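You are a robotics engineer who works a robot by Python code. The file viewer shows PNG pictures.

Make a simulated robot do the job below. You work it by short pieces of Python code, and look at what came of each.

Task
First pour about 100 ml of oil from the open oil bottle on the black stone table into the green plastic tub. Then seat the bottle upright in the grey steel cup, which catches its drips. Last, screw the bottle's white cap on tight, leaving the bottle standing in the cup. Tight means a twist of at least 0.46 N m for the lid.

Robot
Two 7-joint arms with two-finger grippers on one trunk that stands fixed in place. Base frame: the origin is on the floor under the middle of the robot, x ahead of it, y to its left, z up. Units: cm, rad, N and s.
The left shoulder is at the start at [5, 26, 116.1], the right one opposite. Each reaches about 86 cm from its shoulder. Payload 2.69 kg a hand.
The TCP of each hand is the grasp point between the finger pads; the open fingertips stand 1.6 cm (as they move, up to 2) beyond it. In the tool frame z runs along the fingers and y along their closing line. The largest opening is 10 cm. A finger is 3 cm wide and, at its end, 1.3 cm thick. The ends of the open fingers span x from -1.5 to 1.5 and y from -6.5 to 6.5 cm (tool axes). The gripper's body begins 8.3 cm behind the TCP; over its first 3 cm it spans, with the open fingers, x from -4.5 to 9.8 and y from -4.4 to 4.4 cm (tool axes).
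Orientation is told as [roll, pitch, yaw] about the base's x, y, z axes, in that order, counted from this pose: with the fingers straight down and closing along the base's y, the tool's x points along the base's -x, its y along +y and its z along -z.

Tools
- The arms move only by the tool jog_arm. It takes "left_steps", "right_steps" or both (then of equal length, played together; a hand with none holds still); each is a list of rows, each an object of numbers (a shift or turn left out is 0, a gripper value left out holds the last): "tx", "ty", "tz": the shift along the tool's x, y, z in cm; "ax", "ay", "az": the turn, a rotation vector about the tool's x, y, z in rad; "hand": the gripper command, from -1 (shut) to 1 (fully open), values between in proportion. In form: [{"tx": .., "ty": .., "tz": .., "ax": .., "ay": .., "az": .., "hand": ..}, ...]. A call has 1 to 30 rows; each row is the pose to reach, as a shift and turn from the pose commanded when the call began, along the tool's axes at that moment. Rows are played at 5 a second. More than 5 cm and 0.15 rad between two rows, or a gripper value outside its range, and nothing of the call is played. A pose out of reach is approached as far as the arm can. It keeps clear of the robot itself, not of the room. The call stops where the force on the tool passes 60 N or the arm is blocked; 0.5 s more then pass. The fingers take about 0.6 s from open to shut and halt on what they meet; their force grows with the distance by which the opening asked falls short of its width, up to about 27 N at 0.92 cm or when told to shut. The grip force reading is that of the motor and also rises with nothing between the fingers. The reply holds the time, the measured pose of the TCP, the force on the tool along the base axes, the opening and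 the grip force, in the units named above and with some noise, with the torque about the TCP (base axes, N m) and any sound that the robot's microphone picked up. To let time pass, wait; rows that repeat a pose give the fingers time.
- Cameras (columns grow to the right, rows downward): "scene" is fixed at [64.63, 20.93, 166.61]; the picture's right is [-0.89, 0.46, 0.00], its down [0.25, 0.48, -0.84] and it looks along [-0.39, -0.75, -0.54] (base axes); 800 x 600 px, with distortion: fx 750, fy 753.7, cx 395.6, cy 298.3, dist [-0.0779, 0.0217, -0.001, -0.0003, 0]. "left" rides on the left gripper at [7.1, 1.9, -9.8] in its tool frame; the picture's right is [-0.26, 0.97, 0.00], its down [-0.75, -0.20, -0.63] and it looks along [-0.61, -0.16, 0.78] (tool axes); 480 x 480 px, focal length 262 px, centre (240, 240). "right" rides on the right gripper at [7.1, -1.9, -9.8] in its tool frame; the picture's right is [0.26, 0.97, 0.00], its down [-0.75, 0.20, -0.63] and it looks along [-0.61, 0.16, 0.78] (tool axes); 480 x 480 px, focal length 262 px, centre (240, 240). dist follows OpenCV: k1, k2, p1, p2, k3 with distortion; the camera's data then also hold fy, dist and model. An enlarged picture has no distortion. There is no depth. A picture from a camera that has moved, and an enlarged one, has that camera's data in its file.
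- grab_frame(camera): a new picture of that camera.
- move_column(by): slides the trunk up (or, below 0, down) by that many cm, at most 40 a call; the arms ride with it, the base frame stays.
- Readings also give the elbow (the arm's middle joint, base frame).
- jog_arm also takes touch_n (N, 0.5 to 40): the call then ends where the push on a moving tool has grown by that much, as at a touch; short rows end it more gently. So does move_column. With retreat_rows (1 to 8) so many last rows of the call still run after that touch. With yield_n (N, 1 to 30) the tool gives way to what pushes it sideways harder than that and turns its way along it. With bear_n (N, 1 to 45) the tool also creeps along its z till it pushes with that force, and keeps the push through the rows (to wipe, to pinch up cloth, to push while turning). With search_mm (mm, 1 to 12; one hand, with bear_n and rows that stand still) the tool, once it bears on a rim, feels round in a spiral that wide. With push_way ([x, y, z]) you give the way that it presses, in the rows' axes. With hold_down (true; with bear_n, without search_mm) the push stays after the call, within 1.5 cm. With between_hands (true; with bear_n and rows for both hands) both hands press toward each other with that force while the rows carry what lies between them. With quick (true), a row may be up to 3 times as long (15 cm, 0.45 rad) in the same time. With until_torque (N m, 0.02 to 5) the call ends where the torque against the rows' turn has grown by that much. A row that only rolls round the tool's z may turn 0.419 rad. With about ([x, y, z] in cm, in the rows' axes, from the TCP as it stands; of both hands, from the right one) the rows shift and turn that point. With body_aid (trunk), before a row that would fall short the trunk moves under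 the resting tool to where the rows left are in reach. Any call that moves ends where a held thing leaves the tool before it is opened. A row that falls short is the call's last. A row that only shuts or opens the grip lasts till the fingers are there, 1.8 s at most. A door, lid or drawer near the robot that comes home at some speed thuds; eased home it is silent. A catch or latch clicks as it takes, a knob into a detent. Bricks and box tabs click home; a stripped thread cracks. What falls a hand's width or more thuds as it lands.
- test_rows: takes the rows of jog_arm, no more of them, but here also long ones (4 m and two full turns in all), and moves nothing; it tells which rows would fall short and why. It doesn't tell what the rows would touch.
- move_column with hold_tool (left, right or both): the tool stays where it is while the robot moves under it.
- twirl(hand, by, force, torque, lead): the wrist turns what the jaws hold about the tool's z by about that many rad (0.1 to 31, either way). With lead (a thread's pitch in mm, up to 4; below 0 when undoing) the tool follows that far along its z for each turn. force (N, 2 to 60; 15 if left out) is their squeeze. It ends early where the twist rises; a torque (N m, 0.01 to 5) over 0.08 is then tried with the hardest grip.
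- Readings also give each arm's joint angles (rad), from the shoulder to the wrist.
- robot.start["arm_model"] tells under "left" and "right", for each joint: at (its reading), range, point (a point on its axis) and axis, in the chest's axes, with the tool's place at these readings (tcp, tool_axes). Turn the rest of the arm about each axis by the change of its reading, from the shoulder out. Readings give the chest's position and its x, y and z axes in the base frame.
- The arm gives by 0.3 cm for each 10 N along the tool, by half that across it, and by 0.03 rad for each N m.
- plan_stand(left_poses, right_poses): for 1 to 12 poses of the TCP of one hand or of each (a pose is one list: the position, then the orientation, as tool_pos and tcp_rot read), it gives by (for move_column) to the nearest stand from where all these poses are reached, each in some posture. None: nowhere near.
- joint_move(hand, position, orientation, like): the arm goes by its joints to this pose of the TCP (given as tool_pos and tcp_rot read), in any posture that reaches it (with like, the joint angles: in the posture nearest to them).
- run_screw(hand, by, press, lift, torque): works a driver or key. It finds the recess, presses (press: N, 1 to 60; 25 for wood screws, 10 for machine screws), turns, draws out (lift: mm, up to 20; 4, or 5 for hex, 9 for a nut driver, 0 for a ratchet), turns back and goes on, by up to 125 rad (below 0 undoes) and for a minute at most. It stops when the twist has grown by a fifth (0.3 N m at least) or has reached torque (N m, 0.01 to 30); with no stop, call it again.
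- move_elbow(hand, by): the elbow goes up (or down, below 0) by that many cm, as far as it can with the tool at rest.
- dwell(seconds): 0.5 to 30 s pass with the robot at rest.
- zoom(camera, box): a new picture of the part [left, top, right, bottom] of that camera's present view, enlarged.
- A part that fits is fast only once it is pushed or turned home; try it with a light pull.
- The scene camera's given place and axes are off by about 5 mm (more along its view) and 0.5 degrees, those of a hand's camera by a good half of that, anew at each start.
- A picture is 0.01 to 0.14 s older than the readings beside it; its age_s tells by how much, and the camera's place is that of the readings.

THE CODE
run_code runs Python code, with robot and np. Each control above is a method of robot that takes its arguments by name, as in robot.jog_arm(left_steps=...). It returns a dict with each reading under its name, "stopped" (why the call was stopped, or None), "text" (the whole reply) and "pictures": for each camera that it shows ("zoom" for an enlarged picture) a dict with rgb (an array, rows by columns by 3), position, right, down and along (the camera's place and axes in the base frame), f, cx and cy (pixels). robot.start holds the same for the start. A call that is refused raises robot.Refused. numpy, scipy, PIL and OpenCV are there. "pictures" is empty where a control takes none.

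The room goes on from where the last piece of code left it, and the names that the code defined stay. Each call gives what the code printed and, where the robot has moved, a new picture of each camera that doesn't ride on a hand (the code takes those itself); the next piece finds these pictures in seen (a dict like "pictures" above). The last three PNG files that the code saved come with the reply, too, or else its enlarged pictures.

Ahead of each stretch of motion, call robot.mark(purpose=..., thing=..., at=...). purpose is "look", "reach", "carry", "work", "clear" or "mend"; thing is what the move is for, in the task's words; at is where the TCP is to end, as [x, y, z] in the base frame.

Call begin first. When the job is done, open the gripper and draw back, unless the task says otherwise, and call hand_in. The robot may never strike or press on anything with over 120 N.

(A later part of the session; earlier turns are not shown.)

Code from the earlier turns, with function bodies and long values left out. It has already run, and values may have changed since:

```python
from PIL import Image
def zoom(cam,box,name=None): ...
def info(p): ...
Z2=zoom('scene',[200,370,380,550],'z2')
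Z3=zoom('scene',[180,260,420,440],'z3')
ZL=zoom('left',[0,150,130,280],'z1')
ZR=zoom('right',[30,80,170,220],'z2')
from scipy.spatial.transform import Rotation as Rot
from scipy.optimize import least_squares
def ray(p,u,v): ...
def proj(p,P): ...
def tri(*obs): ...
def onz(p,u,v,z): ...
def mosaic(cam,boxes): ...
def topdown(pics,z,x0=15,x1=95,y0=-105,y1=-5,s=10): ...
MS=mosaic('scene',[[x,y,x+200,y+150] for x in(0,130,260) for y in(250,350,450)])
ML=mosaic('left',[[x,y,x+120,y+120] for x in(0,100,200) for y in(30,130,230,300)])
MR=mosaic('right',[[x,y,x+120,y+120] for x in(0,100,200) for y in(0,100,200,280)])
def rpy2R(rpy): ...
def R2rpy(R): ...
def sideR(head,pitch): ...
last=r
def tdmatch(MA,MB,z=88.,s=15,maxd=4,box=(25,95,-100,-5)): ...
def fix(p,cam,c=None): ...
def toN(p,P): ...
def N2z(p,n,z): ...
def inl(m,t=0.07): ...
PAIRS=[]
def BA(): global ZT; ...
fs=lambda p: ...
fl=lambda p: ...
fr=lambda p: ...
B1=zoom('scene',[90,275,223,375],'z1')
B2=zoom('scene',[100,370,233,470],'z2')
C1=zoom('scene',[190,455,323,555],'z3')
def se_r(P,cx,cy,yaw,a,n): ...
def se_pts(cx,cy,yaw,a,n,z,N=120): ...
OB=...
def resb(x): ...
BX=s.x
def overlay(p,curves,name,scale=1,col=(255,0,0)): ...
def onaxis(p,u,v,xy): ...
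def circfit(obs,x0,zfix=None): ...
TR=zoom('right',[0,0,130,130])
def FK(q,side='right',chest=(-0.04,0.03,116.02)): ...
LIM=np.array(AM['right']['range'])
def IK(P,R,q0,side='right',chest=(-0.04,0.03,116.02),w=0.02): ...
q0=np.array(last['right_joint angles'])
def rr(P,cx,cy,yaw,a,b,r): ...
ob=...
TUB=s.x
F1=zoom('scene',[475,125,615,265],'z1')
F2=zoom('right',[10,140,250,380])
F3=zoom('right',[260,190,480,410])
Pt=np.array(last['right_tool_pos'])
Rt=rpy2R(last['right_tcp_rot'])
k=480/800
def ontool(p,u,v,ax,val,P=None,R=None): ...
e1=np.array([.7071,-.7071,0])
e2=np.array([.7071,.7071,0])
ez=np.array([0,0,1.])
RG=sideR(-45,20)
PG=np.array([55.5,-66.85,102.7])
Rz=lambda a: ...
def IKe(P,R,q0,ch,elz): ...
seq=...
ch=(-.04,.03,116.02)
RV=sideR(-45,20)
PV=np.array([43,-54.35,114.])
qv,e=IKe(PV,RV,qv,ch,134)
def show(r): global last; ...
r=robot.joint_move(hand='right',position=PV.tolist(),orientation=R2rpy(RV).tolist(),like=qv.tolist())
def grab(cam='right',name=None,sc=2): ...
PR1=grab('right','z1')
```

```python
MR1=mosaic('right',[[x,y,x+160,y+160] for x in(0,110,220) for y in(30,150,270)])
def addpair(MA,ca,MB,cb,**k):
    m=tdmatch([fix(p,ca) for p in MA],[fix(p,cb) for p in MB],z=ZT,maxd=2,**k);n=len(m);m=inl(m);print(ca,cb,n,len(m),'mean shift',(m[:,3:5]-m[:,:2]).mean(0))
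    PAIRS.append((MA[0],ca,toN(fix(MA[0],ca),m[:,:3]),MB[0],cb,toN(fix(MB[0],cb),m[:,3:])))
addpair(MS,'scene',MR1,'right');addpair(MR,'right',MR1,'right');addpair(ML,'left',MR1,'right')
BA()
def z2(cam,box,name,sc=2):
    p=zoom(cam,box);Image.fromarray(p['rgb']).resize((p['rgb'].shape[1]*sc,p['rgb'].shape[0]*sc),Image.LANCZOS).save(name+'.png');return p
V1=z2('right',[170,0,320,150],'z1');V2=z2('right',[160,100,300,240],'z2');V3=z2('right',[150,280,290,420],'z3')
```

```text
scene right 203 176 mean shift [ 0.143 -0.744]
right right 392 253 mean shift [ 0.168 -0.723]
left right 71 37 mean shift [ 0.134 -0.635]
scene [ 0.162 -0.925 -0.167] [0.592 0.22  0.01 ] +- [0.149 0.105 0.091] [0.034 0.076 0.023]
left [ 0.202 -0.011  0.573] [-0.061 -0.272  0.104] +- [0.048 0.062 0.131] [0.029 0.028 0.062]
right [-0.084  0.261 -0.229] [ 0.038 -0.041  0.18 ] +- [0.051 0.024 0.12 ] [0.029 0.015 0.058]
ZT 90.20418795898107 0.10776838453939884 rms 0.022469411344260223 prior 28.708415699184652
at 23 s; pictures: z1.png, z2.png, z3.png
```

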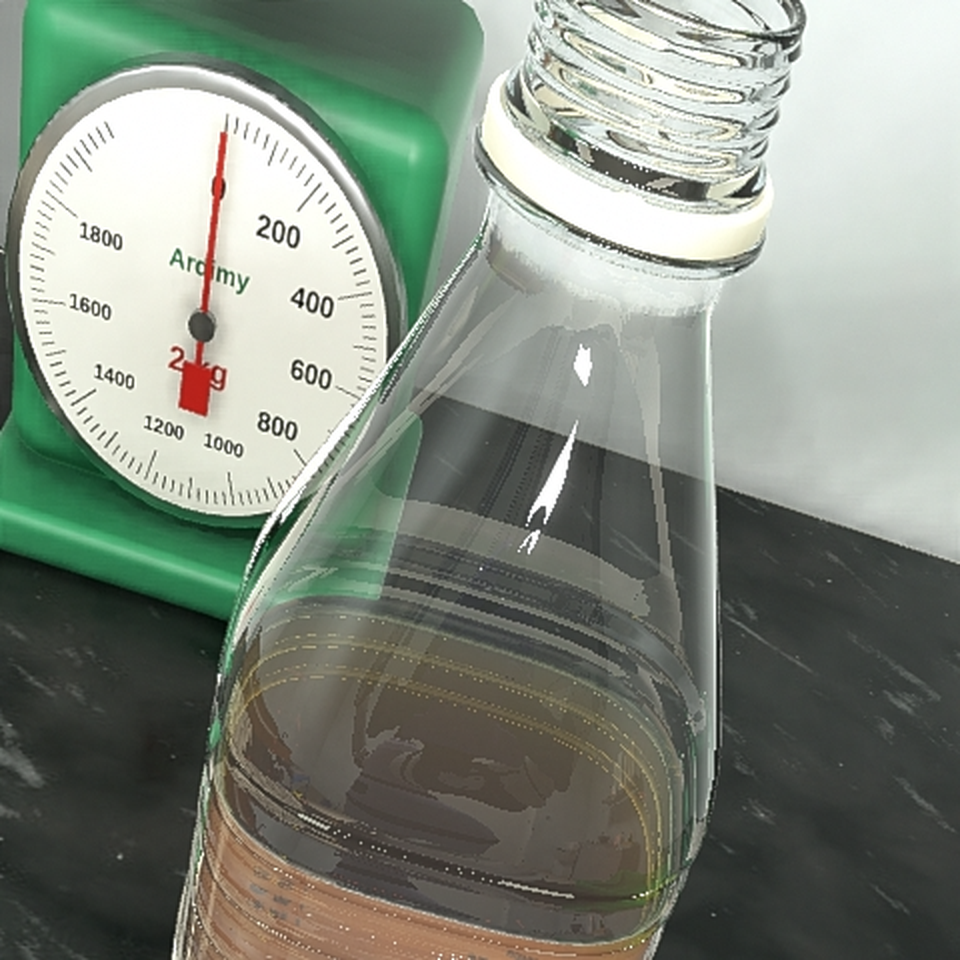

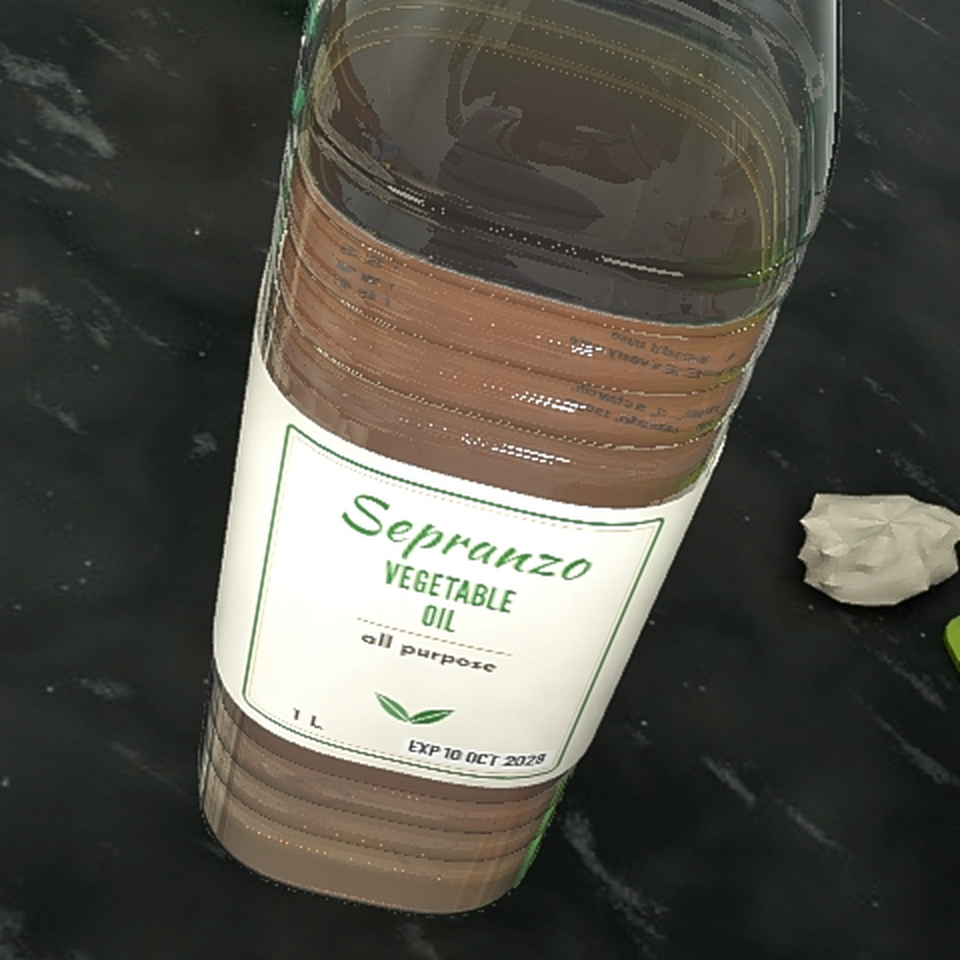

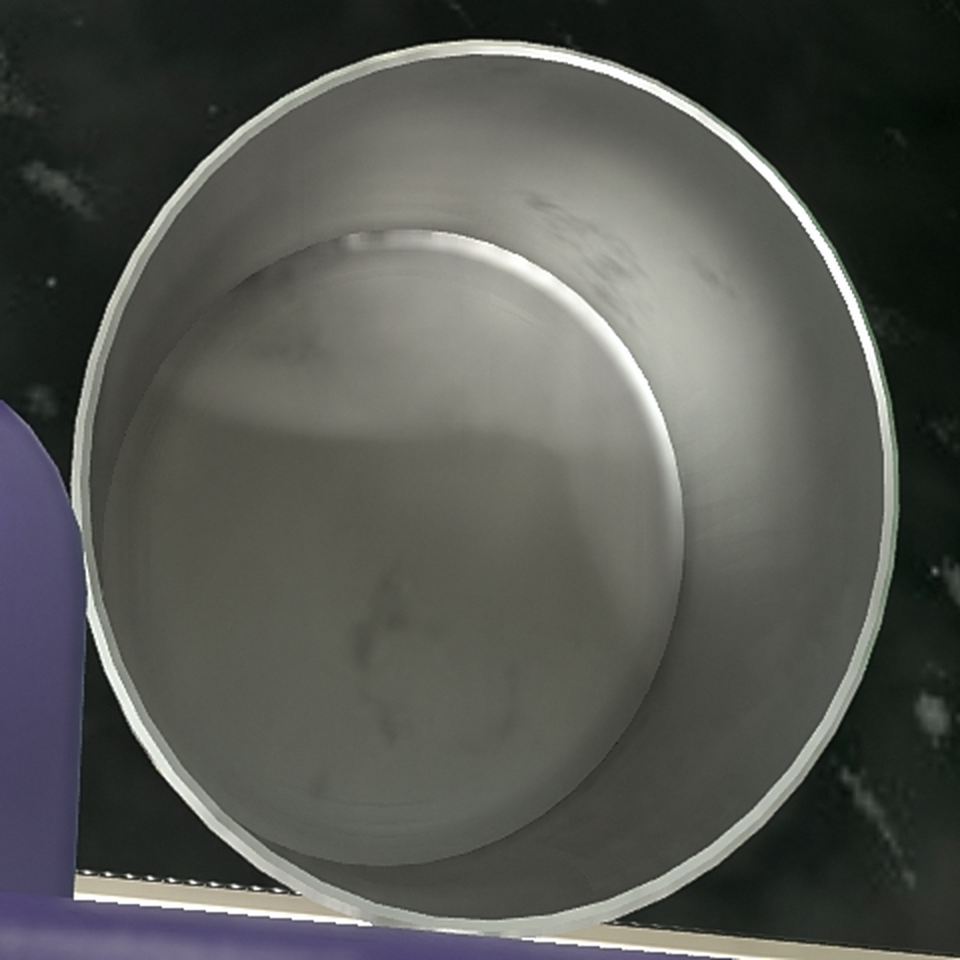

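```python
h=lambda L:[(u/2,v/2) for u,v in L]
OB=OB[:5]+[(V2,'right',0,h([(217,670),(240,712),(290,743),(350,765),(420,780),(490,788),(540,785),(570,770)])),
(V2,'right',1,h([(262,360),(285,400),(340,440),(420,470),(520,495),(600,508),(660,504),(700,483)])),
(V2,'right',2,h([(300,170),(340,215),(400,250),(480,280),(580,308),(680,325),(740,320),(775,300)]))]
def sil(p,u,v,x):
    o,d=ray(p,u,v);t0=(np.r_[x[:2]]-o[:2])@d[:2]/(d[:2]@d[:2]);t=t0+np.linspace(-8,8,321);P=o+t[:,None]*d;r=se_r(P,*x[:5]);return r.min(),P[r.argmin(),2]
SIL=[(B2,'scene',(155,75)),(B2,'scene',(216,330)),(B2,'scene',(560,20)),(B2,'scene',(598,230)),(V2,'right',(251/2,360/2)),(V2,'right',(215/2,630/2)),(V2,'right',(714/2,470/2)),(V2,'right',(590/2,740/2))]
def resb2(x): return np.r_[resb(x),[2*sil(fix(p,c),*uv,x)[0] for p,c,uv in SIL]]
s=least_squares(resb2,np.r_[BX[:7],107.3]);BX=s.x;print(BX,np.degrees(BX[2]),s.fun.std())
print('mouth',onaxis(fs(B1),308.5,83,BX[:2]))
rimS=[(321,165),(340,118),(400,81),(470,70),(540,87),(578,120),(586,155),(560,202),(500,235),(430,245),(370,232),(335,203)]
rimV=h([(72,490),(90,350),(160,212),(280,98),(480,39),(680,92),(820,225),(899,480),(850,710),(720,862),(520,936),(300,895),(165,782)])
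CUP,e=circfit([(fs(Z2),rimS),(fr(V3),rimV)],[39,-54,5.5,99]);print('cup rim',CUP,e)
print('cup rim inner',circfit([(fr(V3),h([(90,490),(175,222),(480,55),(808,235),(883,480),(835,703),(520,918),(178,772)]))],[39,-54,5.2],CUP[3]))
print('cup floor',circfit([(fr(V3),h([(103,540),(160,355),(300,248),(420,229),(580,290),(684,520),(620,740),(500,838),(380,866)])),(fr(ZR),[(180,150),(185,190),(205,225),(240,252),(270,263)])],[39,-54,5.2,90.5]))
capb=[(234,388),(248,411),(275,425),(305,429),(340,422),(375,402),(394,377),(399,355)]
CAP,e=circfit([(fs(C1),capb)],[50.5,-49.5,1.7],ZT);print('cap base',CAP,e)
print('cap top',tri((fs(Z2),237,456),(fl(ZL),339,274)))
ob=[(fs(Z3),ob[0][1]),(fr(TR),ob[1][1]),(fr(PR1),h([(626,425),(645,406),(800,440),(840,465),(944,780),(935,828),(660,785),(640,680)]))]
s=least_squares(lambda x:np.concatenate([rr(np.array([onz(p,u,v,x[6]) for u,v in pts]),*x[:6]) for p,pts in ob]),TUB);TUB=s.x;print('tub',TUB,np.degrees(TUB[2]),s.fun.std())
# shoulder profile by overlay
PROF=np.array([[0,3.6,3.2],[.6,4.0,3.2],[18.6,4.0,3.2],[19.5,3.85,3.1],[20.5,3.45,2.9],[22,2.6,2.5],[23.4,1.75,2.1],[24.0,1.5,2],[27.1,1.5,2]])
cur=[se_pts(*BX[:3],a,n,ZT+z) for z,a,n in PROF]+[se_pts(*BX[:5],z) for z in BX[5:8]]
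overlay(fs(B1),cur,'z1');overlay(fr(V1),cur,'z2',2);overlay(fr(V2),cur,'z3',2)
```

```text
[ 55.579 -67.266  -0.787   4.073   2.999  95.719 103.605 107.463] -45.08088746125238 0.07380534967930986
mouth [ 55.589 -67.267 117.462]
cup rim [ 39.255 -53.911   5.417  99.753] 0.02963341208748899
cup rim inner (array([ 39.226, -53.873,   5.189]), np.float64(0.026451288764743758))
cup floor (array([ 39.267, -53.907,   4.995,  90.771]), np.float64(0.05775134468204523))
cap base [ 50.718 -49.619   1.857] 0.005176173196231133
cap top (array([ 50.675, -49.777,  91.632]), [0.05, 0.05])
tub [ 31.469 -74.314  -0.791  12.627   9.068   2.626  97.664] -45.29423286362437 0.10008059582024957
at 23 s; pictures: z1.png, z2.png, z3.png
```

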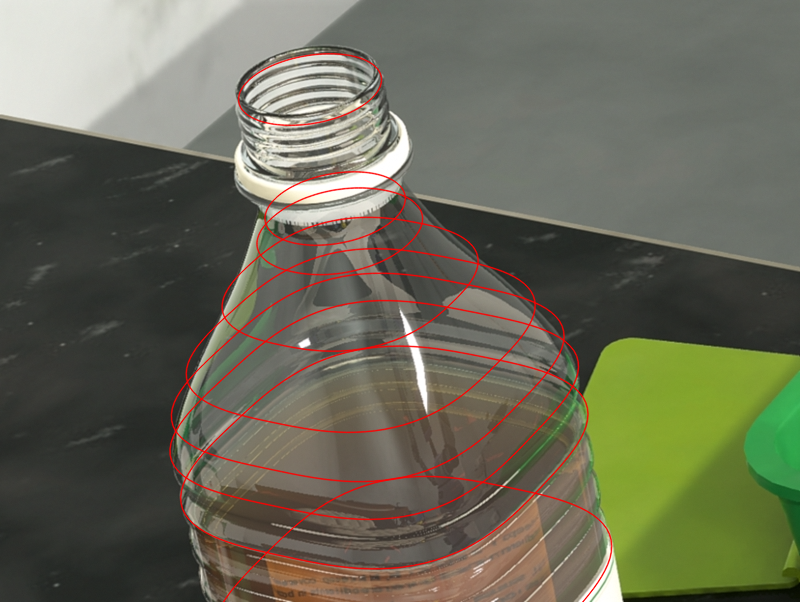

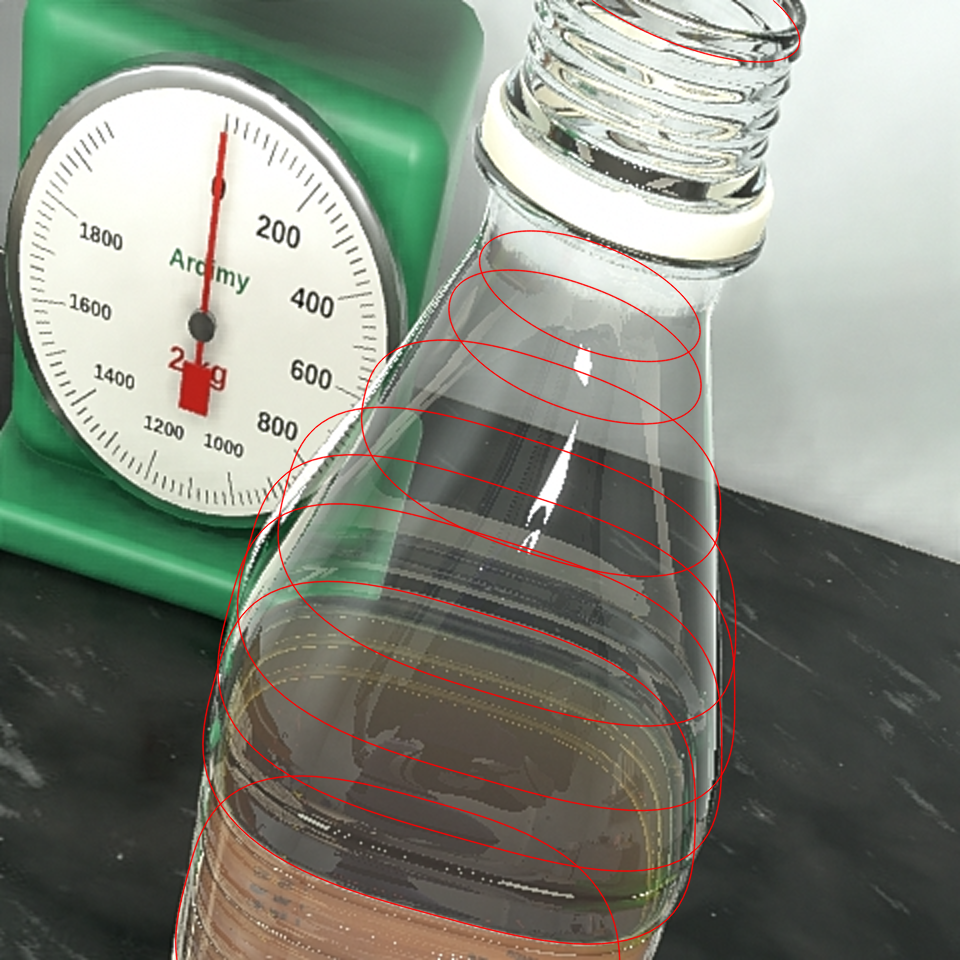

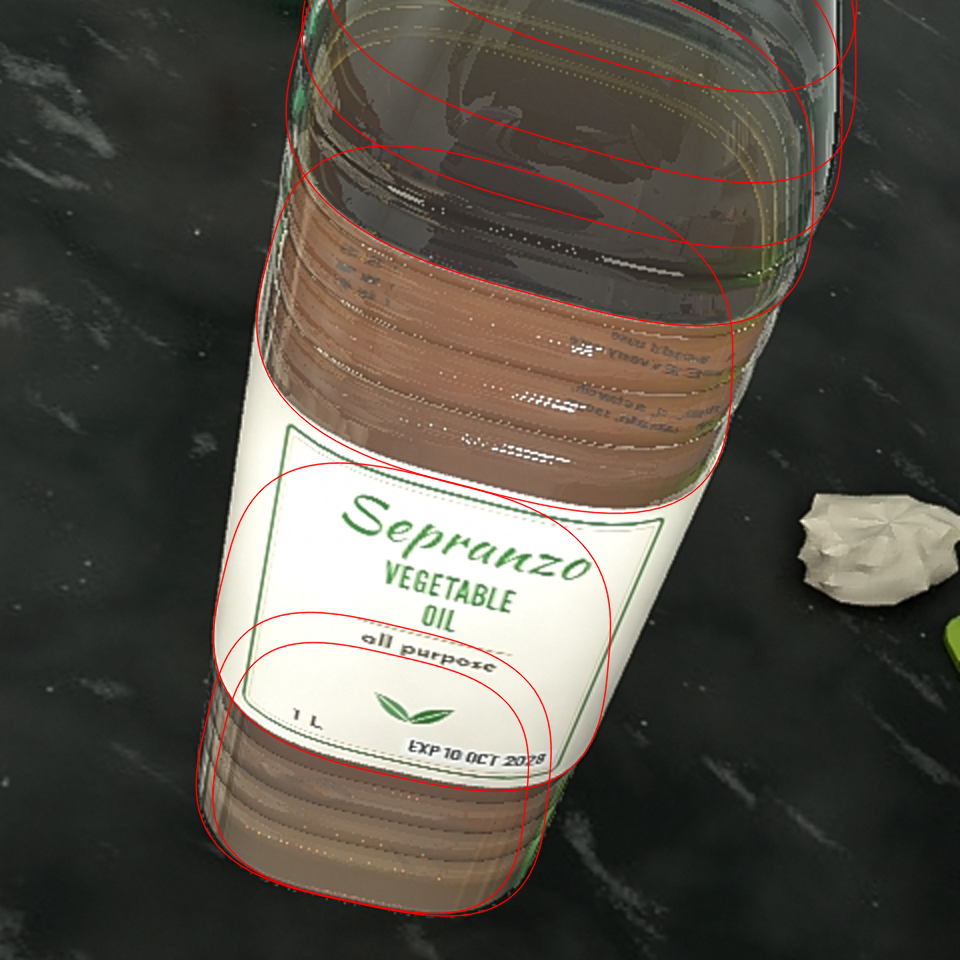

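```python
for uv in((386,386),(381,450),(377,520),(378,600)): print('-y',ontool(fr(F2),uv[0]*k,uv[1]*k,0,-1.1))
for uv in((428,240),(430,113)): print('-y pad',ontool(fr(F2),uv[0]*k,uv[1]*k,0,1.15))
for uv in((308,385),(322,430),(331,470),(327,540),(333,600),(335,660)): print('+y',ontool(fr(F3),uv[0]*k,uv[1]*k,0,-1.1))
for n,uv,x in(('prox+x',(357,252),1.15),('prox-x',(267,368),-1.15),('dist+x',(340,125),1.15),('pivot',(495,765),1.7)): print(n,ontool(fr(F3),uv[0]*k,uv[1]*k,0,x))
for n,a,b in(('prox+x',(303,220),(428,240)),('prox-x',(226,234),(426,384)),('dist+x',(273,318),(430,113))):
    X,e=tri((fs(F1),*a),(fr(F2),b[0]*k,b[1]*k));print(n,Rt.T@(X-Pt),e)
G1=zoom('scene',[220,230,470,400])
Pt1=np.array(last['right_tool_pos']);Rt1=rpy2R(last['right_tcp_rot'])
T=lambda L:np.array(L)@Rt1.T+Pt1
t=np.linspace(0,2*np.pi,40)
overlay(fs(G1),[T([[0,0,0],[0,0,-20.5]]),T([[0,-5,0],[0,5,0]]),T([[9.8,-4.4,-8.3],[9.8,0,-8.3],[9.8,0,-11.3],[9.8,-4.4,-11.3],[9.8,-4.4,-8.3]]),T(np.c_[5*np.cos(t),0*t,-20.5+5*np.sin(t)])],'z1')
```

```text
-y [-1.1   -4.675 -2.23 ]
-y [-1.1   -4.407 -3.225]
-y [-1.1   -4.139 -4.163]
-y [-1.1   -3.826 -5.079]
-y pad [ 1.15  -4.234 -2.183]
-y pad [ 1.15  -4.998  0.531]
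+y [-1.1    5.112 -2.279]
+y [-1.1    5.057 -2.978]
+y [-1.1    4.965 -3.557]
+y [-1.1    4.568 -4.501]
+y [-1.1    4.382 -5.194]
+y [-1.1    4.171 -5.82 ]
prox+x [ 1.15   4.47  -2.301]
prox-x [-1.15   4.63  -2.063]
dist+x [1.15  5.29  0.424]
pivot [ 1.7    2.9   -7.812]
prox+x [ 1.245 -4.22  -2.365] [0.04, 0.04]
prox-x [-0.857 -4.224 -2.398] [0.08, 0.08]
dist+x [ 1.222 -4.971  0.365] [0.02, 0.02]
at 23 s; pictures: z1.png
```

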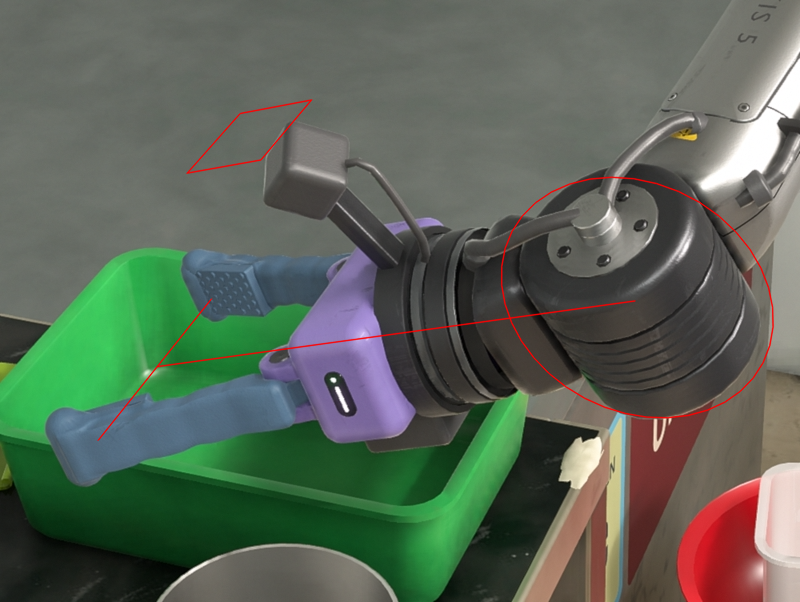

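```python
from scipy.spatial.transform import Slerp
from scipy.interpolate import PchipInterpolator
def pose(r=None):
    r=r or last;return np.array(r['right_tool_pos'],float),rpy2R(r['right_tcp_rot'])
CMD=[PV.copy(),RV.copy()]
def rows_of(poses,hands=None):
    P0,R0_=CMD;rows=[]
    for i,(P,R) in enumerate(poses):
        d=R0_.T@(np.array(P)-P0);a=Rot.from_matrix(R0_.T@R).as_rotvec()
        row=dict(zip(('tx','ty','tz','ax','ay','az'),[round(float(v),4) for v in np.r_[d,a]]))
        if hands is not None and hands[i] is not None: row['hand']=float(hands[i])
        rows.append(row)
    return rows
def play(poses,hands=None,**k):
    r=robot.jog_arm(right_steps=rows_of(poses,hands),**k);show(r)
    if r['stopped'] is None and not any(a in k for a in('bear_n','yield_n')): CMD[:]=[np.array(poses[-1][0],float),poses[-1][1]]
    else: CMD[:]=pose(r)
    extra=[l for l in r['text'].split('\n') if not l.startswith(('left_','right_','clock','trunk','chest'))]
    if extra: print(extra)
    return r
def path(wps,n,start=None,ease=True):
    W=[start or tuple(CMD)]+list(wps);P=np.array([w[0] for w in W],float);R0_=W[0][1]
    A=np.array([Rot.from_matrix(R0_.T@w[1]).as_rotvec() for w in W])
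    L=np.r_[0,np.cumsum(np.sqrt((np.diff(P,axis=0)**2).sum(1)+400*(np.diff(A,axis=0)**2).sum(1))+1e-6)];L/=L[-1]
    f=PchipInterpolator(L,np.c_[P,A]);t=np.arange(1,n+1)/n
    s=(0.3*t+0.7*(3*t*t-2*t**3)) if ease else t
    return [(v[:3],R0_@Rot.from_rotvec(v[3:]).as_matrix()) for v in f(s)]
RG=sideR(-45.1,15);BC=np.r_[BX[:2],ZT]
PG=np.r_[BX[:2],102.8]+1.5*e1
robot.mark(purpose='reach',thing='oil bottle',at=PG.tolist())
r=play(path([(PG-7*RG[:,2],RG)],9))
print(CMD[0],R2rpy(CMD[1]),Rot.from_matrix(pose()[1]@CMD[1].T).as_rotvec())
PR2=grab();cur=[se_pts(*BX[:5],z) for z in BX[5:8]]
overlay(fr(PR2),cur,'z1',2)
V4=zoom('right',[110,40,370,300]);overlay(fr(V4),cur,'z2',2)
```

```text
t 24.9 stop None pos [51.89, -63.66, 104.64] rot [-0.007, 1.309, 2.346] F [-0.3, 0.2, -0.1] None T [0.0, -0.02, 0.0] w 10.02 0.0 q [-0.37, 1.854, -0.019, 1.904, 0.195, -1.072, -1.183] elb [10.17, -57.83, 123.95] chest 116.02
["right joints allow a turn about the tool's z of: [4.363, -2.618]"]
[ 51.867 -63.537 104.612] [0.    1.309 2.354] [ 0.001 -0.001 -0.002]
at 25 s; pictures: scene, z1.png, z2.png
```

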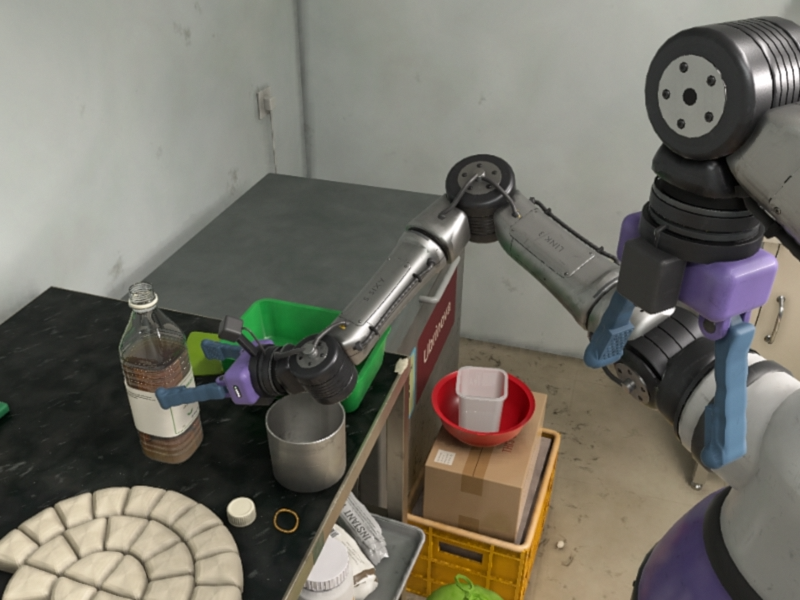

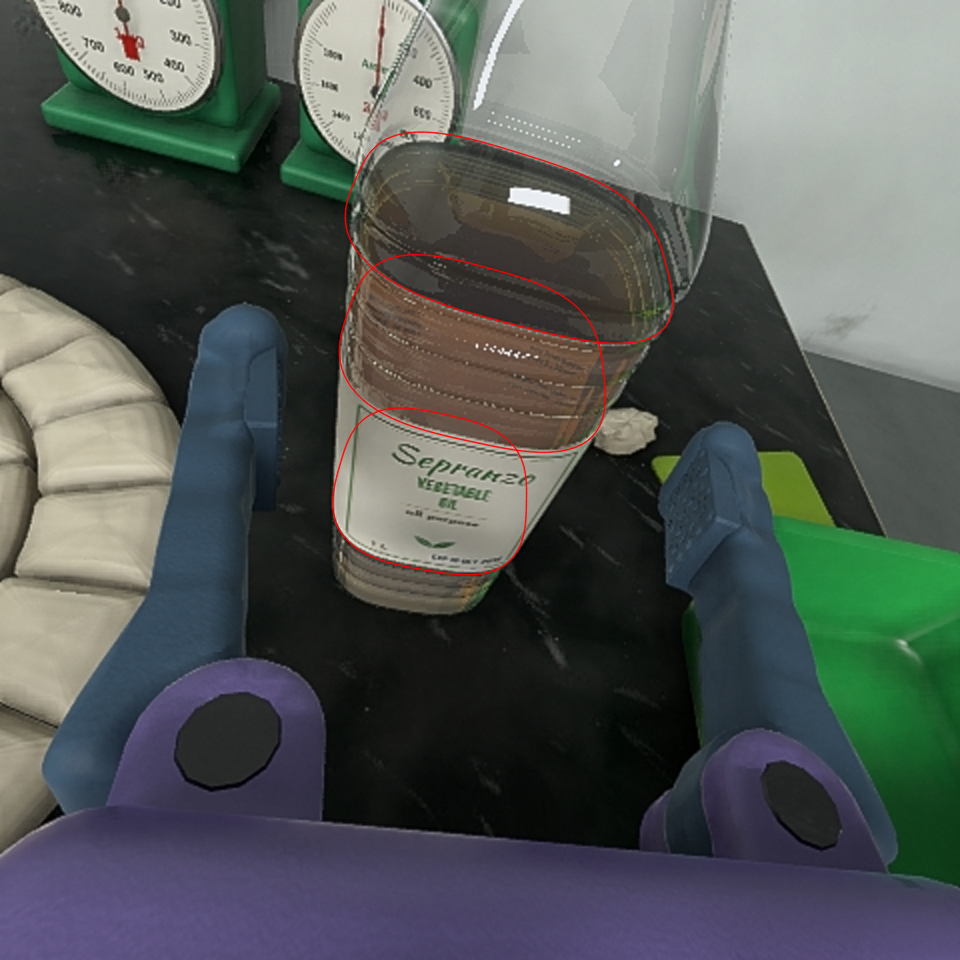

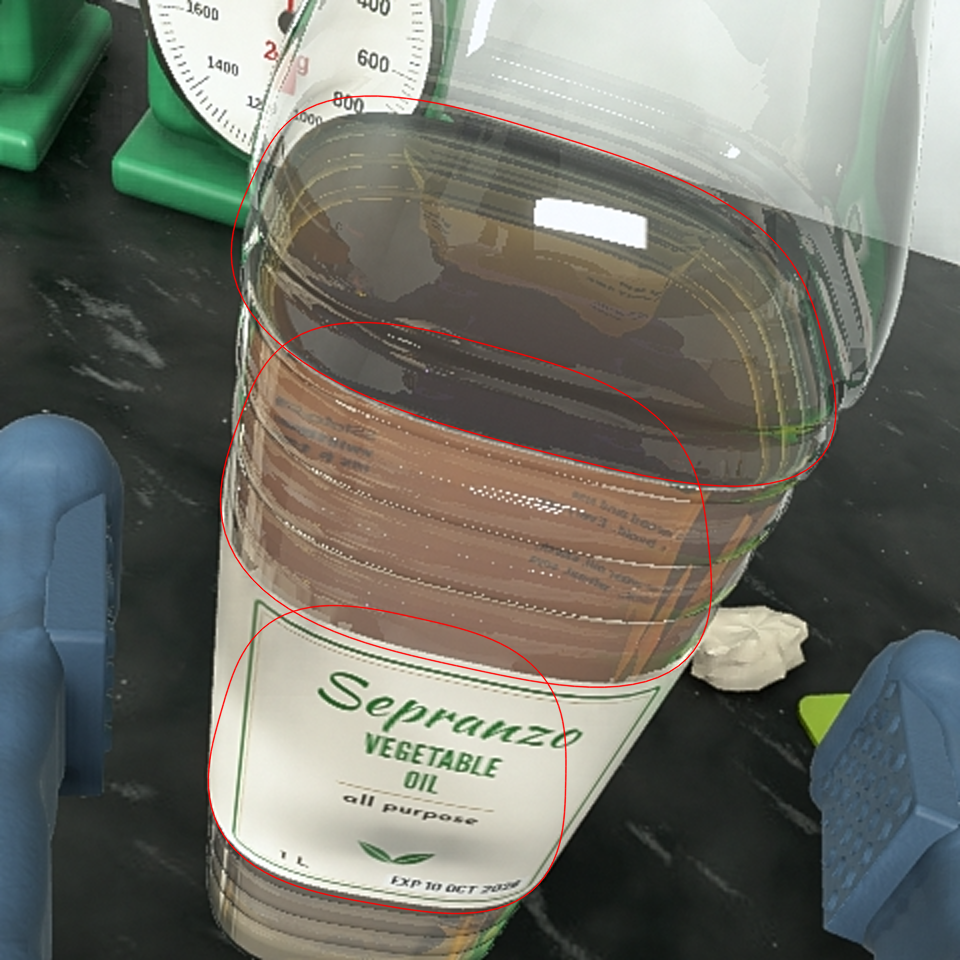

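```python
r=play(path([(PG,RG)],8))
PR3=grab();overlay(fr(PR3),cur,'z1',2)
P,R=pose();print('bottle axis in tool',R.T@(np.r_[BX[:2],P[2]]-P))
if abs((R.T@(np.r_[BX[:2],P[2]]-P))[1])<.25 and np.linalg.norm(r['right_ft_force'])<2.5:
    r=play([tuple(CMD)]*3,[0.7,-1,-1])
PR4=grab();overlay(fr(PR4),cur,'z2',2)
G2=zoom('scene',[90,270,350,480]);overlay(fs(G2),cur+[se_pts(*BX[:3],1.52,2,117.46)],'z3')
```

```text
t 26.8 stop None pos [56.72, -68.24, 102.83] rot [-0.009, 1.309, 2.346] F [0.5, 0.0, 0.1] None T [0.01, 0.0, 0.02] w 10.02 0.0 q [-0.728, 1.974, 0.192, 1.616, 0.202, -0.888, -1.049] elb [15.43, -56.3, 124.81] chest 116.02
["right joints allow a turn about the tool's z of: [4.363, -2.793]"]
bottle axis in tool [-0.387  0.121 -1.445]
t 28.3 stop None pos [56.71, -68.27, 102.92] rot [-0.016, 1.31, 2.342] F [1.3, 2.2, 1.8] [1.35, 1.45, 1.36] T [0.08, 0.02, -0.06] w 8.59 24.9 q [-0.728, 1.972, 0.192, 1.618, 0.199, -0.888, -1.045] elb [15.43, -56.3, 124.81] chest 116.02
["right joints allow a turn about the tool's z of: [4.363, -2.793]"]
at 28 s; pictures: scene, z1.png, z2.png, z3.png
```

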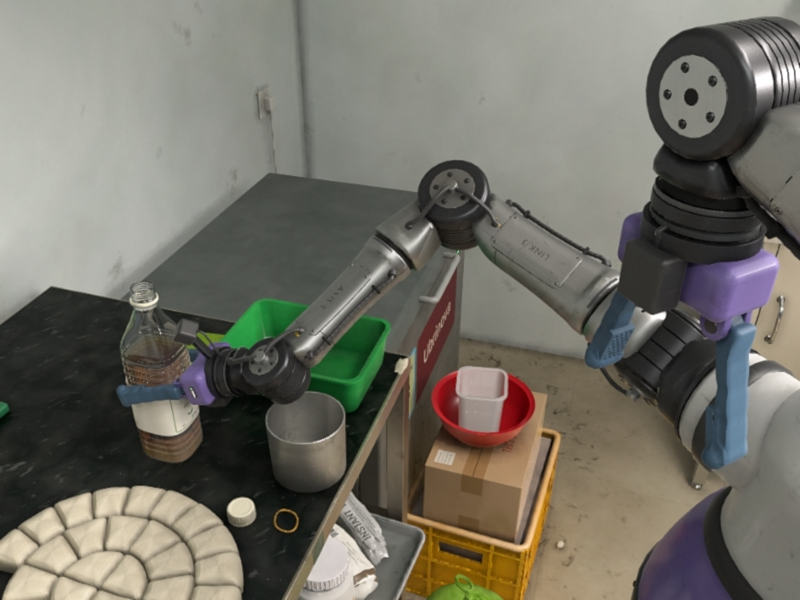

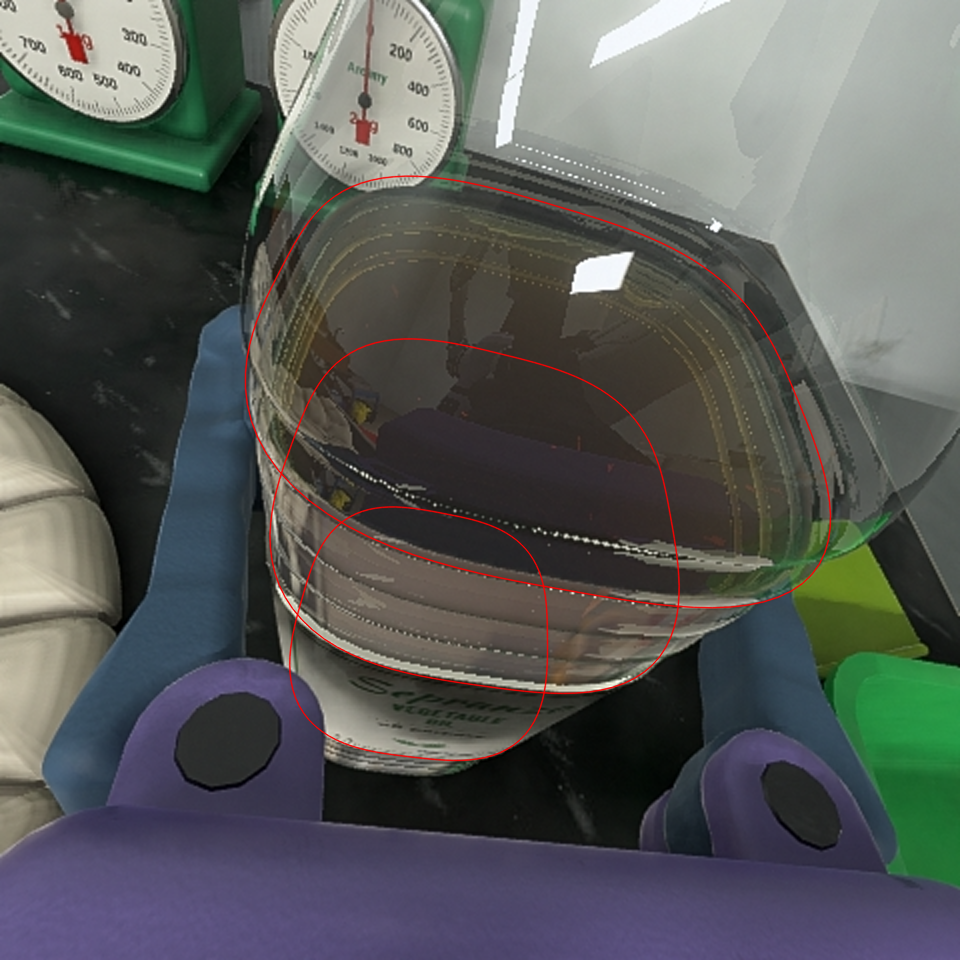

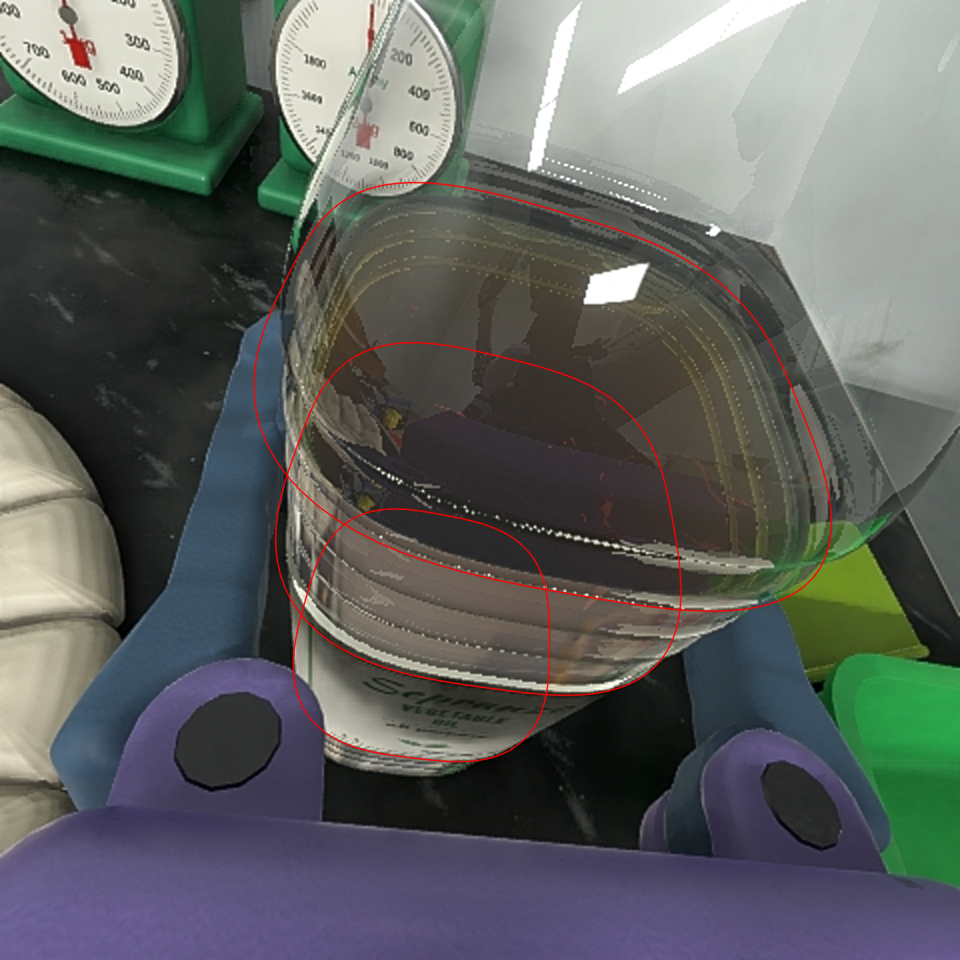

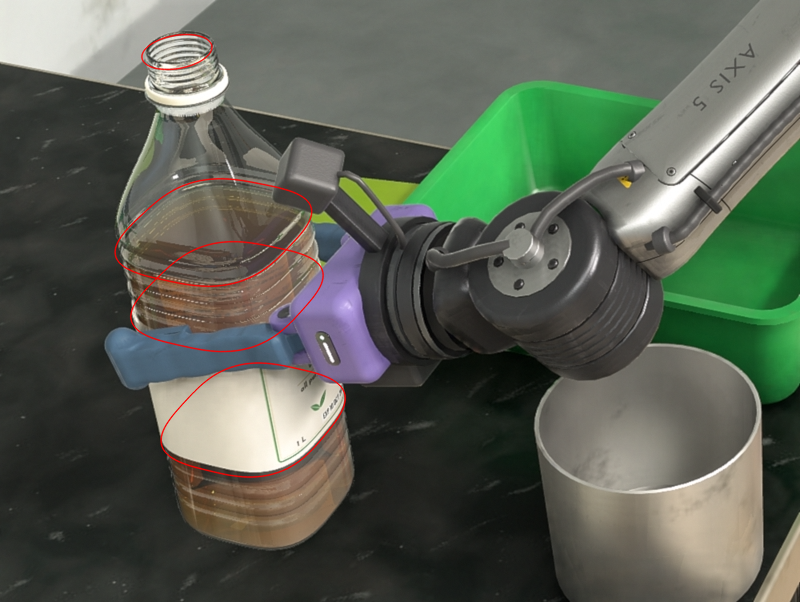

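```python
PROF=np.array([[0,3.6,3],[.6,4.04,3],[18.4,4.04,3],[19.4,3.8,3],[20.5,3.3,2.9],[22,2.55,2.5],[23.4,1.85,2.1],[24.2,1.52,2],[27.25,1.52,2]])
HB=27.25
g=.12;gx=np.arange(-4.14,4.15,g);gz=np.arange(.25+g/2,HB,g)
X_,Y_,Z_=np.meshgrid(gx,gx,gz,indexing='ij');a_=np.interp(Z_,PROF[:,0],PROF[:,1])-.13;n_=np.interp(Z_,PROF[:,0],PROF[:,2])
ins=(abs(X_)**n_+abs(Y_)**n_)**(1/n_)<a_;VOX=np.c_[X_[ins],Y_[ins],Z_[ins]]+np.random.default_rng(0).uniform(-g/2,g/2,(ins.sum(),3));dv=g**3
V0=(VOX[:,2]<17.1).sum()*dv;print('cap',len(VOX)*dv,'V0',V0,'area',((VOX[:,2]>15)&(VOX[:,2]<17)).sum()*dv/2)
def lipB(RB,rad=1.38):
    up=RB[2];d=-up[:2]/max(np.linalg.norm(up[:2]),1e-9);return np.r_[rad*d,HB]
def keep(RB): return (VOX@RB[2]<lipB(RB)@RB[2]).sum()*dv
def head(RB,V): return np.quantile(VOX@RB[2],V/dv/len(VOX))-lipB(RB)@RB[2]
def RBof(phi,hd=-45.1,p=10): return Rz(np.radians(hd))@Rot.from_rotvec(np.radians(phi)*np.array([np.cos(np.radians(p)),0,-np.sin(np.radians(p))])).as_matrix()
for phi in range(56,84,2):
    RB=RBof(phi);print(phi,'tilt',np.degrees(np.arccos(RB[2,2])).round(1),'keep',round(keep(RB)),'out',round(V0-keep(RB)),'head0',head(RB,V0).round(2),'head100',head(RB,V0-100).round(2))
TB=np.array([1.5,0,12.68]);RTB=sideR(0,15)
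BOT=np.vstack([se_pts(0,0,0,np.interp(z,PROF[:,0],PROF[:,1]),np.interp(z,PROF[:,0],PROF[:,2]),z,40) for z in np.arange(0,27.3,.5)])
def box(x,y,z): return np.array(np.meshgrid(np.linspace(*x,6),np.linspace(*y,6),np.linspace(*z,6))).reshape(3,-1).T
tt=np.linspace(0,2*np.pi,24)
HAND=np.vstack([box((-1.5,1.5),(4,6),(-7,2)),box((-1.5,1.5),(-6,-4),(-7,2)),box((-2.5,2.5),(-4.5,4.5),(-12,-8.3)),box((-4.6,0),(-2,2),(-12.5,-8.3)),box((5,9.8),(-4.4,0),(-12.5,-9))]+[np.c_[4*np.cos(tt),4*np.sin(tt),0*tt+z] for z in(-12,-14,-16)]+[5.6*np.c_[np.cos(tt)*np.cos(a),np.sin(tt)*np.cos(a),0*tt+np.sin(a)]+[0,0,-20.5] for a in np.linspace(-1.2,1.2,7)])
def clear(pts):
    dt=np.hypot(np.maximum(abs(rr(pts,*TUB[:6])+.5)-.5,0),np.maximum(pts[:,2]-TUB[6],0)).min()
    dc=np.hypot(np.maximum(np.linalg.norm(pts[:,:2]-CUP[:2],axis=1)-CUP[2],0),np.maximum(pts[:,2]-CUP[3],0)).min()
    return np.array([dt,dc,pts[:,2].min()-ZT]).round(1)
def toolB(PB,RB): return PB+RB@TB,RB@RTB
def Btool(P,R): RB=R@RTB.T;return P-RB@TB,RB
def chk(P,R):
    PB,RB=Btool(P,R);return 'bottle(tub,cup,table)',clear(BOT@RB.T+PB),'hand',clear(HAND@R.T+P)
TC=np.r_[TUB[:2],0]
for hd in(-45,-55):
  for zl in(105,106.5):
    for phi in(55,62,70,78):
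        RB=RBof(phi,hd);lip=TC+3*e1+2.5*e2+zl*ez;P,R=toolB(lip-RB@lipB(RB),RB);print(hd,zl,phi,P,*chk(P,R))
```

```text
cap 1163.1720959999998 V0 911.1121919999998 area 54.15983999999999
56 tilt 55.1 keep 1150 out -239 head0 -4.51 head100 -5.7
58 tilt 57.0 keep 1147 out -236 head0 -4.16 head100 -5.32
60 tilt 59.0 keep 1142 out -230 head0 -3.81 head100 -4.92
62 tilt 61.0 keep 1134 out -223 head0 -3.45 head100 -4.53
64 tilt 62.9 keep 1124 out -213 head0 -3.08 head100 -4.12
66 tilt 64.9 keep 1112 out -200 head0 -2.71 head100 -3.7
68 tilt 66.8 keep 1096 out -185 head0 -2.32 head100 -3.27
70 tilt 68.8 keep 1078 out -167 head0 -1.92 head100 -2.82
72 tilt 70.7 keep 1055 out -144 head0 -1.52 head100 -2.37
74 tilt 72.7 keep 1026 out -115 head0 -1.1 head100 -1.9
76 tilt 74.6 keep 989 out -78 head0 -0.67 head100 -1.42
78 tilt 76.6 keep 941 out -30 head0 -0.23 head100 -0.92
80 tilt 78.5 keep 876 out 36 head0 0.23 head100 -0.4
82 tilt 80.5 keep 791 out 121 head0 0.71 head100 0.12
-45 105 55 [ 45.938 -67.787  97.464] bottle(tub,cup,table) [ 0.   3.9 -3. ] hand [0.3 0.  1.2]
-45 105 62 [ 46.652 -67.428  98.997] bottle(tub,cup,table) [ 0.5  4.1 -0.5] hand [1.6 0.  2.5]
-45 105 70 [ 47.311 -67.198 100.845] bottle(tub,cup,table) [1.7 4.4 2.6] hand [3.  0.  4.2]
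-45 105 78 [ 47.788 -67.162 102.762] bottle(tub,cup,table) [2.9 4.9 6. ] hand [4.3 0.1 6.1]
-45 106.5 55 [ 45.938 -67.787  98.964] bottle(tub,cup,table) [ 0.6  3.9 -1.5] hand [0.6 0.  2.7]
-45 106.5 62 [ 46.652 -67.428 100.497] bottle(tub,cup,table) [1.8 4.1 1. ] hand [1.9 0.  4. ]
-45 106.5 70 [ 47.311 -67.198 102.345] bottle(tub,cup,table) [3.1 4.5 4.1] hand [3.3 0.  5.7]
-45 106.5 78 [ 47.788 -67.162 104.262] bottle(tub,cup,table) [4.3 5.3 7.5] hand [4.9 1.6 7.6]
-55 105 55 [ 46.972 -69.729  97.464] bottle(tub,cup,table) [ 0.   6.6 -3. ] hand [0.5 0.  1.2]
-55 105 62 [ 47.738 -69.5    98.997] bottle(tub,cup,table) [ 0.2  6.7 -0.5] hand [1.7 0.  2.5]
-55 105 70 [ 48.426 -69.387 100.845] bottle(tub,cup,table) [1.5 7.  2.6] hand [3.  0.  4.2]
-55 105 78 [ 48.903 -69.435 102.762] bottle(tub,cup,table) [2.7 7.5 6. ] hand [4.1 0.5 6.1]
-55 106.5 55 [ 46.972 -69.729  98.964] bottle(tub,cup,table) [ 0.3  6.6 -1.5] hand [0.5 0.  2.7]
-55 106.5 62 [ 47.738 -69.5   100.497] bottle(tub,cup,table) [1.5 6.7 1. ] hand [1.7 0.  4. ]
-55 106.5 70 [ 48.426 -69.387 102.345] bottle(tub,cup,table) [2.9 7.1 4.1] hand [3.  0.1 5.7]
-55 106.5 78 [ 48.903 -69.435 104.262] bottle(tub,cup,table) [4.1 7.9 7.5] hand [4.1 2.  7.6]
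at 28 s; pictures: none, as the robot has not moved
```

```python
HD=-52.
RB=RBof(82,HD,15);LIP=TC+3.0*e1+2.0*e2+106.0*ez
PP,RP=toolB(LIP-RB@lipB(RB),RB);print(PP,chk(PP,RP))
def pourpose(phi):
    return PP+ez*np.interp(phi,[40,82],[1.5,0]),RBof(phi,HD,15)@RTB
def tubco(X): return np.array([(X-TC)@e1,(X-TC)@e2,X[2]])
lift=(CMD[0]+3.8*ez-.5*e1,CMD[1]@Rz(.05))
pl=path([lift,pourpose(58)],24)
for P,R in pl[::2]+[pourpose(f) for f in(58,65,72,78,82,86)]:
    PB,RB=Btool(P,R);print(P,'tilt',np.degrees(np.arccos(RB[2,2])).round(1),'lip',tubco(PB+RB@lipB(RB)),*chk(P,R))
print(robot.test_rows(right_steps=rows_of(pl+[pourpose(88)]))['text'])
```

```text
[ 48.73  -70.146 104.162] ('bottle(tub,cup,table)', array([3.8, 8.3, 7.8]), 'hand', array([3.8, 2.9, 7.5]))
[ 56.618 -68.277 103.282] tilt 0.2 lip [ 12.011  20.63  117.847] bottle(tub,cup,table) [ 9.1 11.5  0.4] hand [ 8.5  3.3 10.8]
[ 56.523 -68.119 104.948] tilt 0.9 lip [ 11.829  20.489 119.494] bottle(tub,cup,table) [ 9.2 11.4  2. ] hand [ 9.5  5.  12.4]
[ 56.331 -67.978 106.543] tilt 2.4 lip [ 11.585  20.086 121.042] bottle(tub,cup,table) [ 9.4 11.1  3.5] hand [10.4  6.4 14. ]
[ 56.003 -67.981 106.599] tilt 4.9 lip [ 11.318  19.242 120.998] bottle(tub,cup,table) [ 9.6 10.9  3.5] hand [10.1  6.3 13.9]
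[ 55.494 -68.025 106.585] tilt 8.6 lip [ 10.885  17.957 120.783] bottle(tub,cup,table) [ 9.7 10.6  3.3] hand [ 9.5  6.  13.5]
[ 54.79  -68.128 106.537] tilt 13.7 lip [ 10.272  16.206 120.368] bottle(tub,cup,table) [ 9.7 10.2  3.2] hand [ 8.9  5.6 13. ]
[ 53.9   -68.31  106.431] tilt 20.0 lip [  9.477  14.042 119.66 ] bottle(tub,cup,table) [9.5 9.8 3.1] hand [ 8.   5.3 12.3]
[ 52.864 -68.582 106.251] tilt 27.3 lip [  8.521  11.609 118.595] bottle(tub,cup,table) [9.1 9.4 3.1] hand [ 7.   4.9 11.5]
[ 51.752 -68.933 105.995] tilt 35.0 lip [  7.463   9.123 117.188] bottle(tub,cup,table) [8.4 9.  3.4] hand [ 6.1  4.7 10.7]
[ 50.655 -69.332 105.686] tilt 42.6 lip [  6.396   6.832 115.563] bottle(tub,cup,table) [7.5 8.7 3.8] hand [5.1 4.4 9.9]
[ 49.685 -69.725 105.369] tilt 49.3 lip [  5.442   4.96  113.954] bottle(tub,cup,table) [6.6 8.4 4.2] hand [4.1 3.9 9.2]
[ 48.962 -70.041 105.108] tilt 54.3 lip [  4.728   3.667 112.663] bottle(tub,cup,table) [5.9 8.3 4.7] hand [3.4 3.6 8.8]
[ 48.73  -70.146 105.019] tilt 55.8 lip [  4.5     3.271 112.233] bottle(tub,cup,table) [5.7 8.3 4.8] hand [3.1 3.5 8.6]
[ 48.73  -70.146 104.769] tilt 62.5 lip [  4.049   2.663 110.483] bottle(tub,cup,table) [5.3 8.4 5.5] hand [2.9 3.2 8.2]
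[ 48.73  -70.146 104.519] tilt 69.2 lip [  3.605   2.248 108.665] bottle(tub,cup,table) [4.8 8.4 6.4] hand [3.1 3.  7.8]
[ 48.73  -70.146 104.305] tilt 74.9 lip [  3.237   2.05  107.072] bottle(tub,cup,table) [4.2 8.4 7.2] hand [3.5 2.9 7.6]
[ 48.73  -70.146 104.162] tilt 78.6 lip [  3.   2. 106.] bottle(tub,cup,table) [3.8 8.3 7.8] hand [3.8 2.9 7.5]
[ 48.73  -70.146 104.162] tilt 82.4 lip [  2.771   2.016 105.067] bottle(tub,cup,table) [3.5 8.3 8.6] hand [4.2 3.  7.6]
every row is in reach
at 28 s; pictures: scene
```

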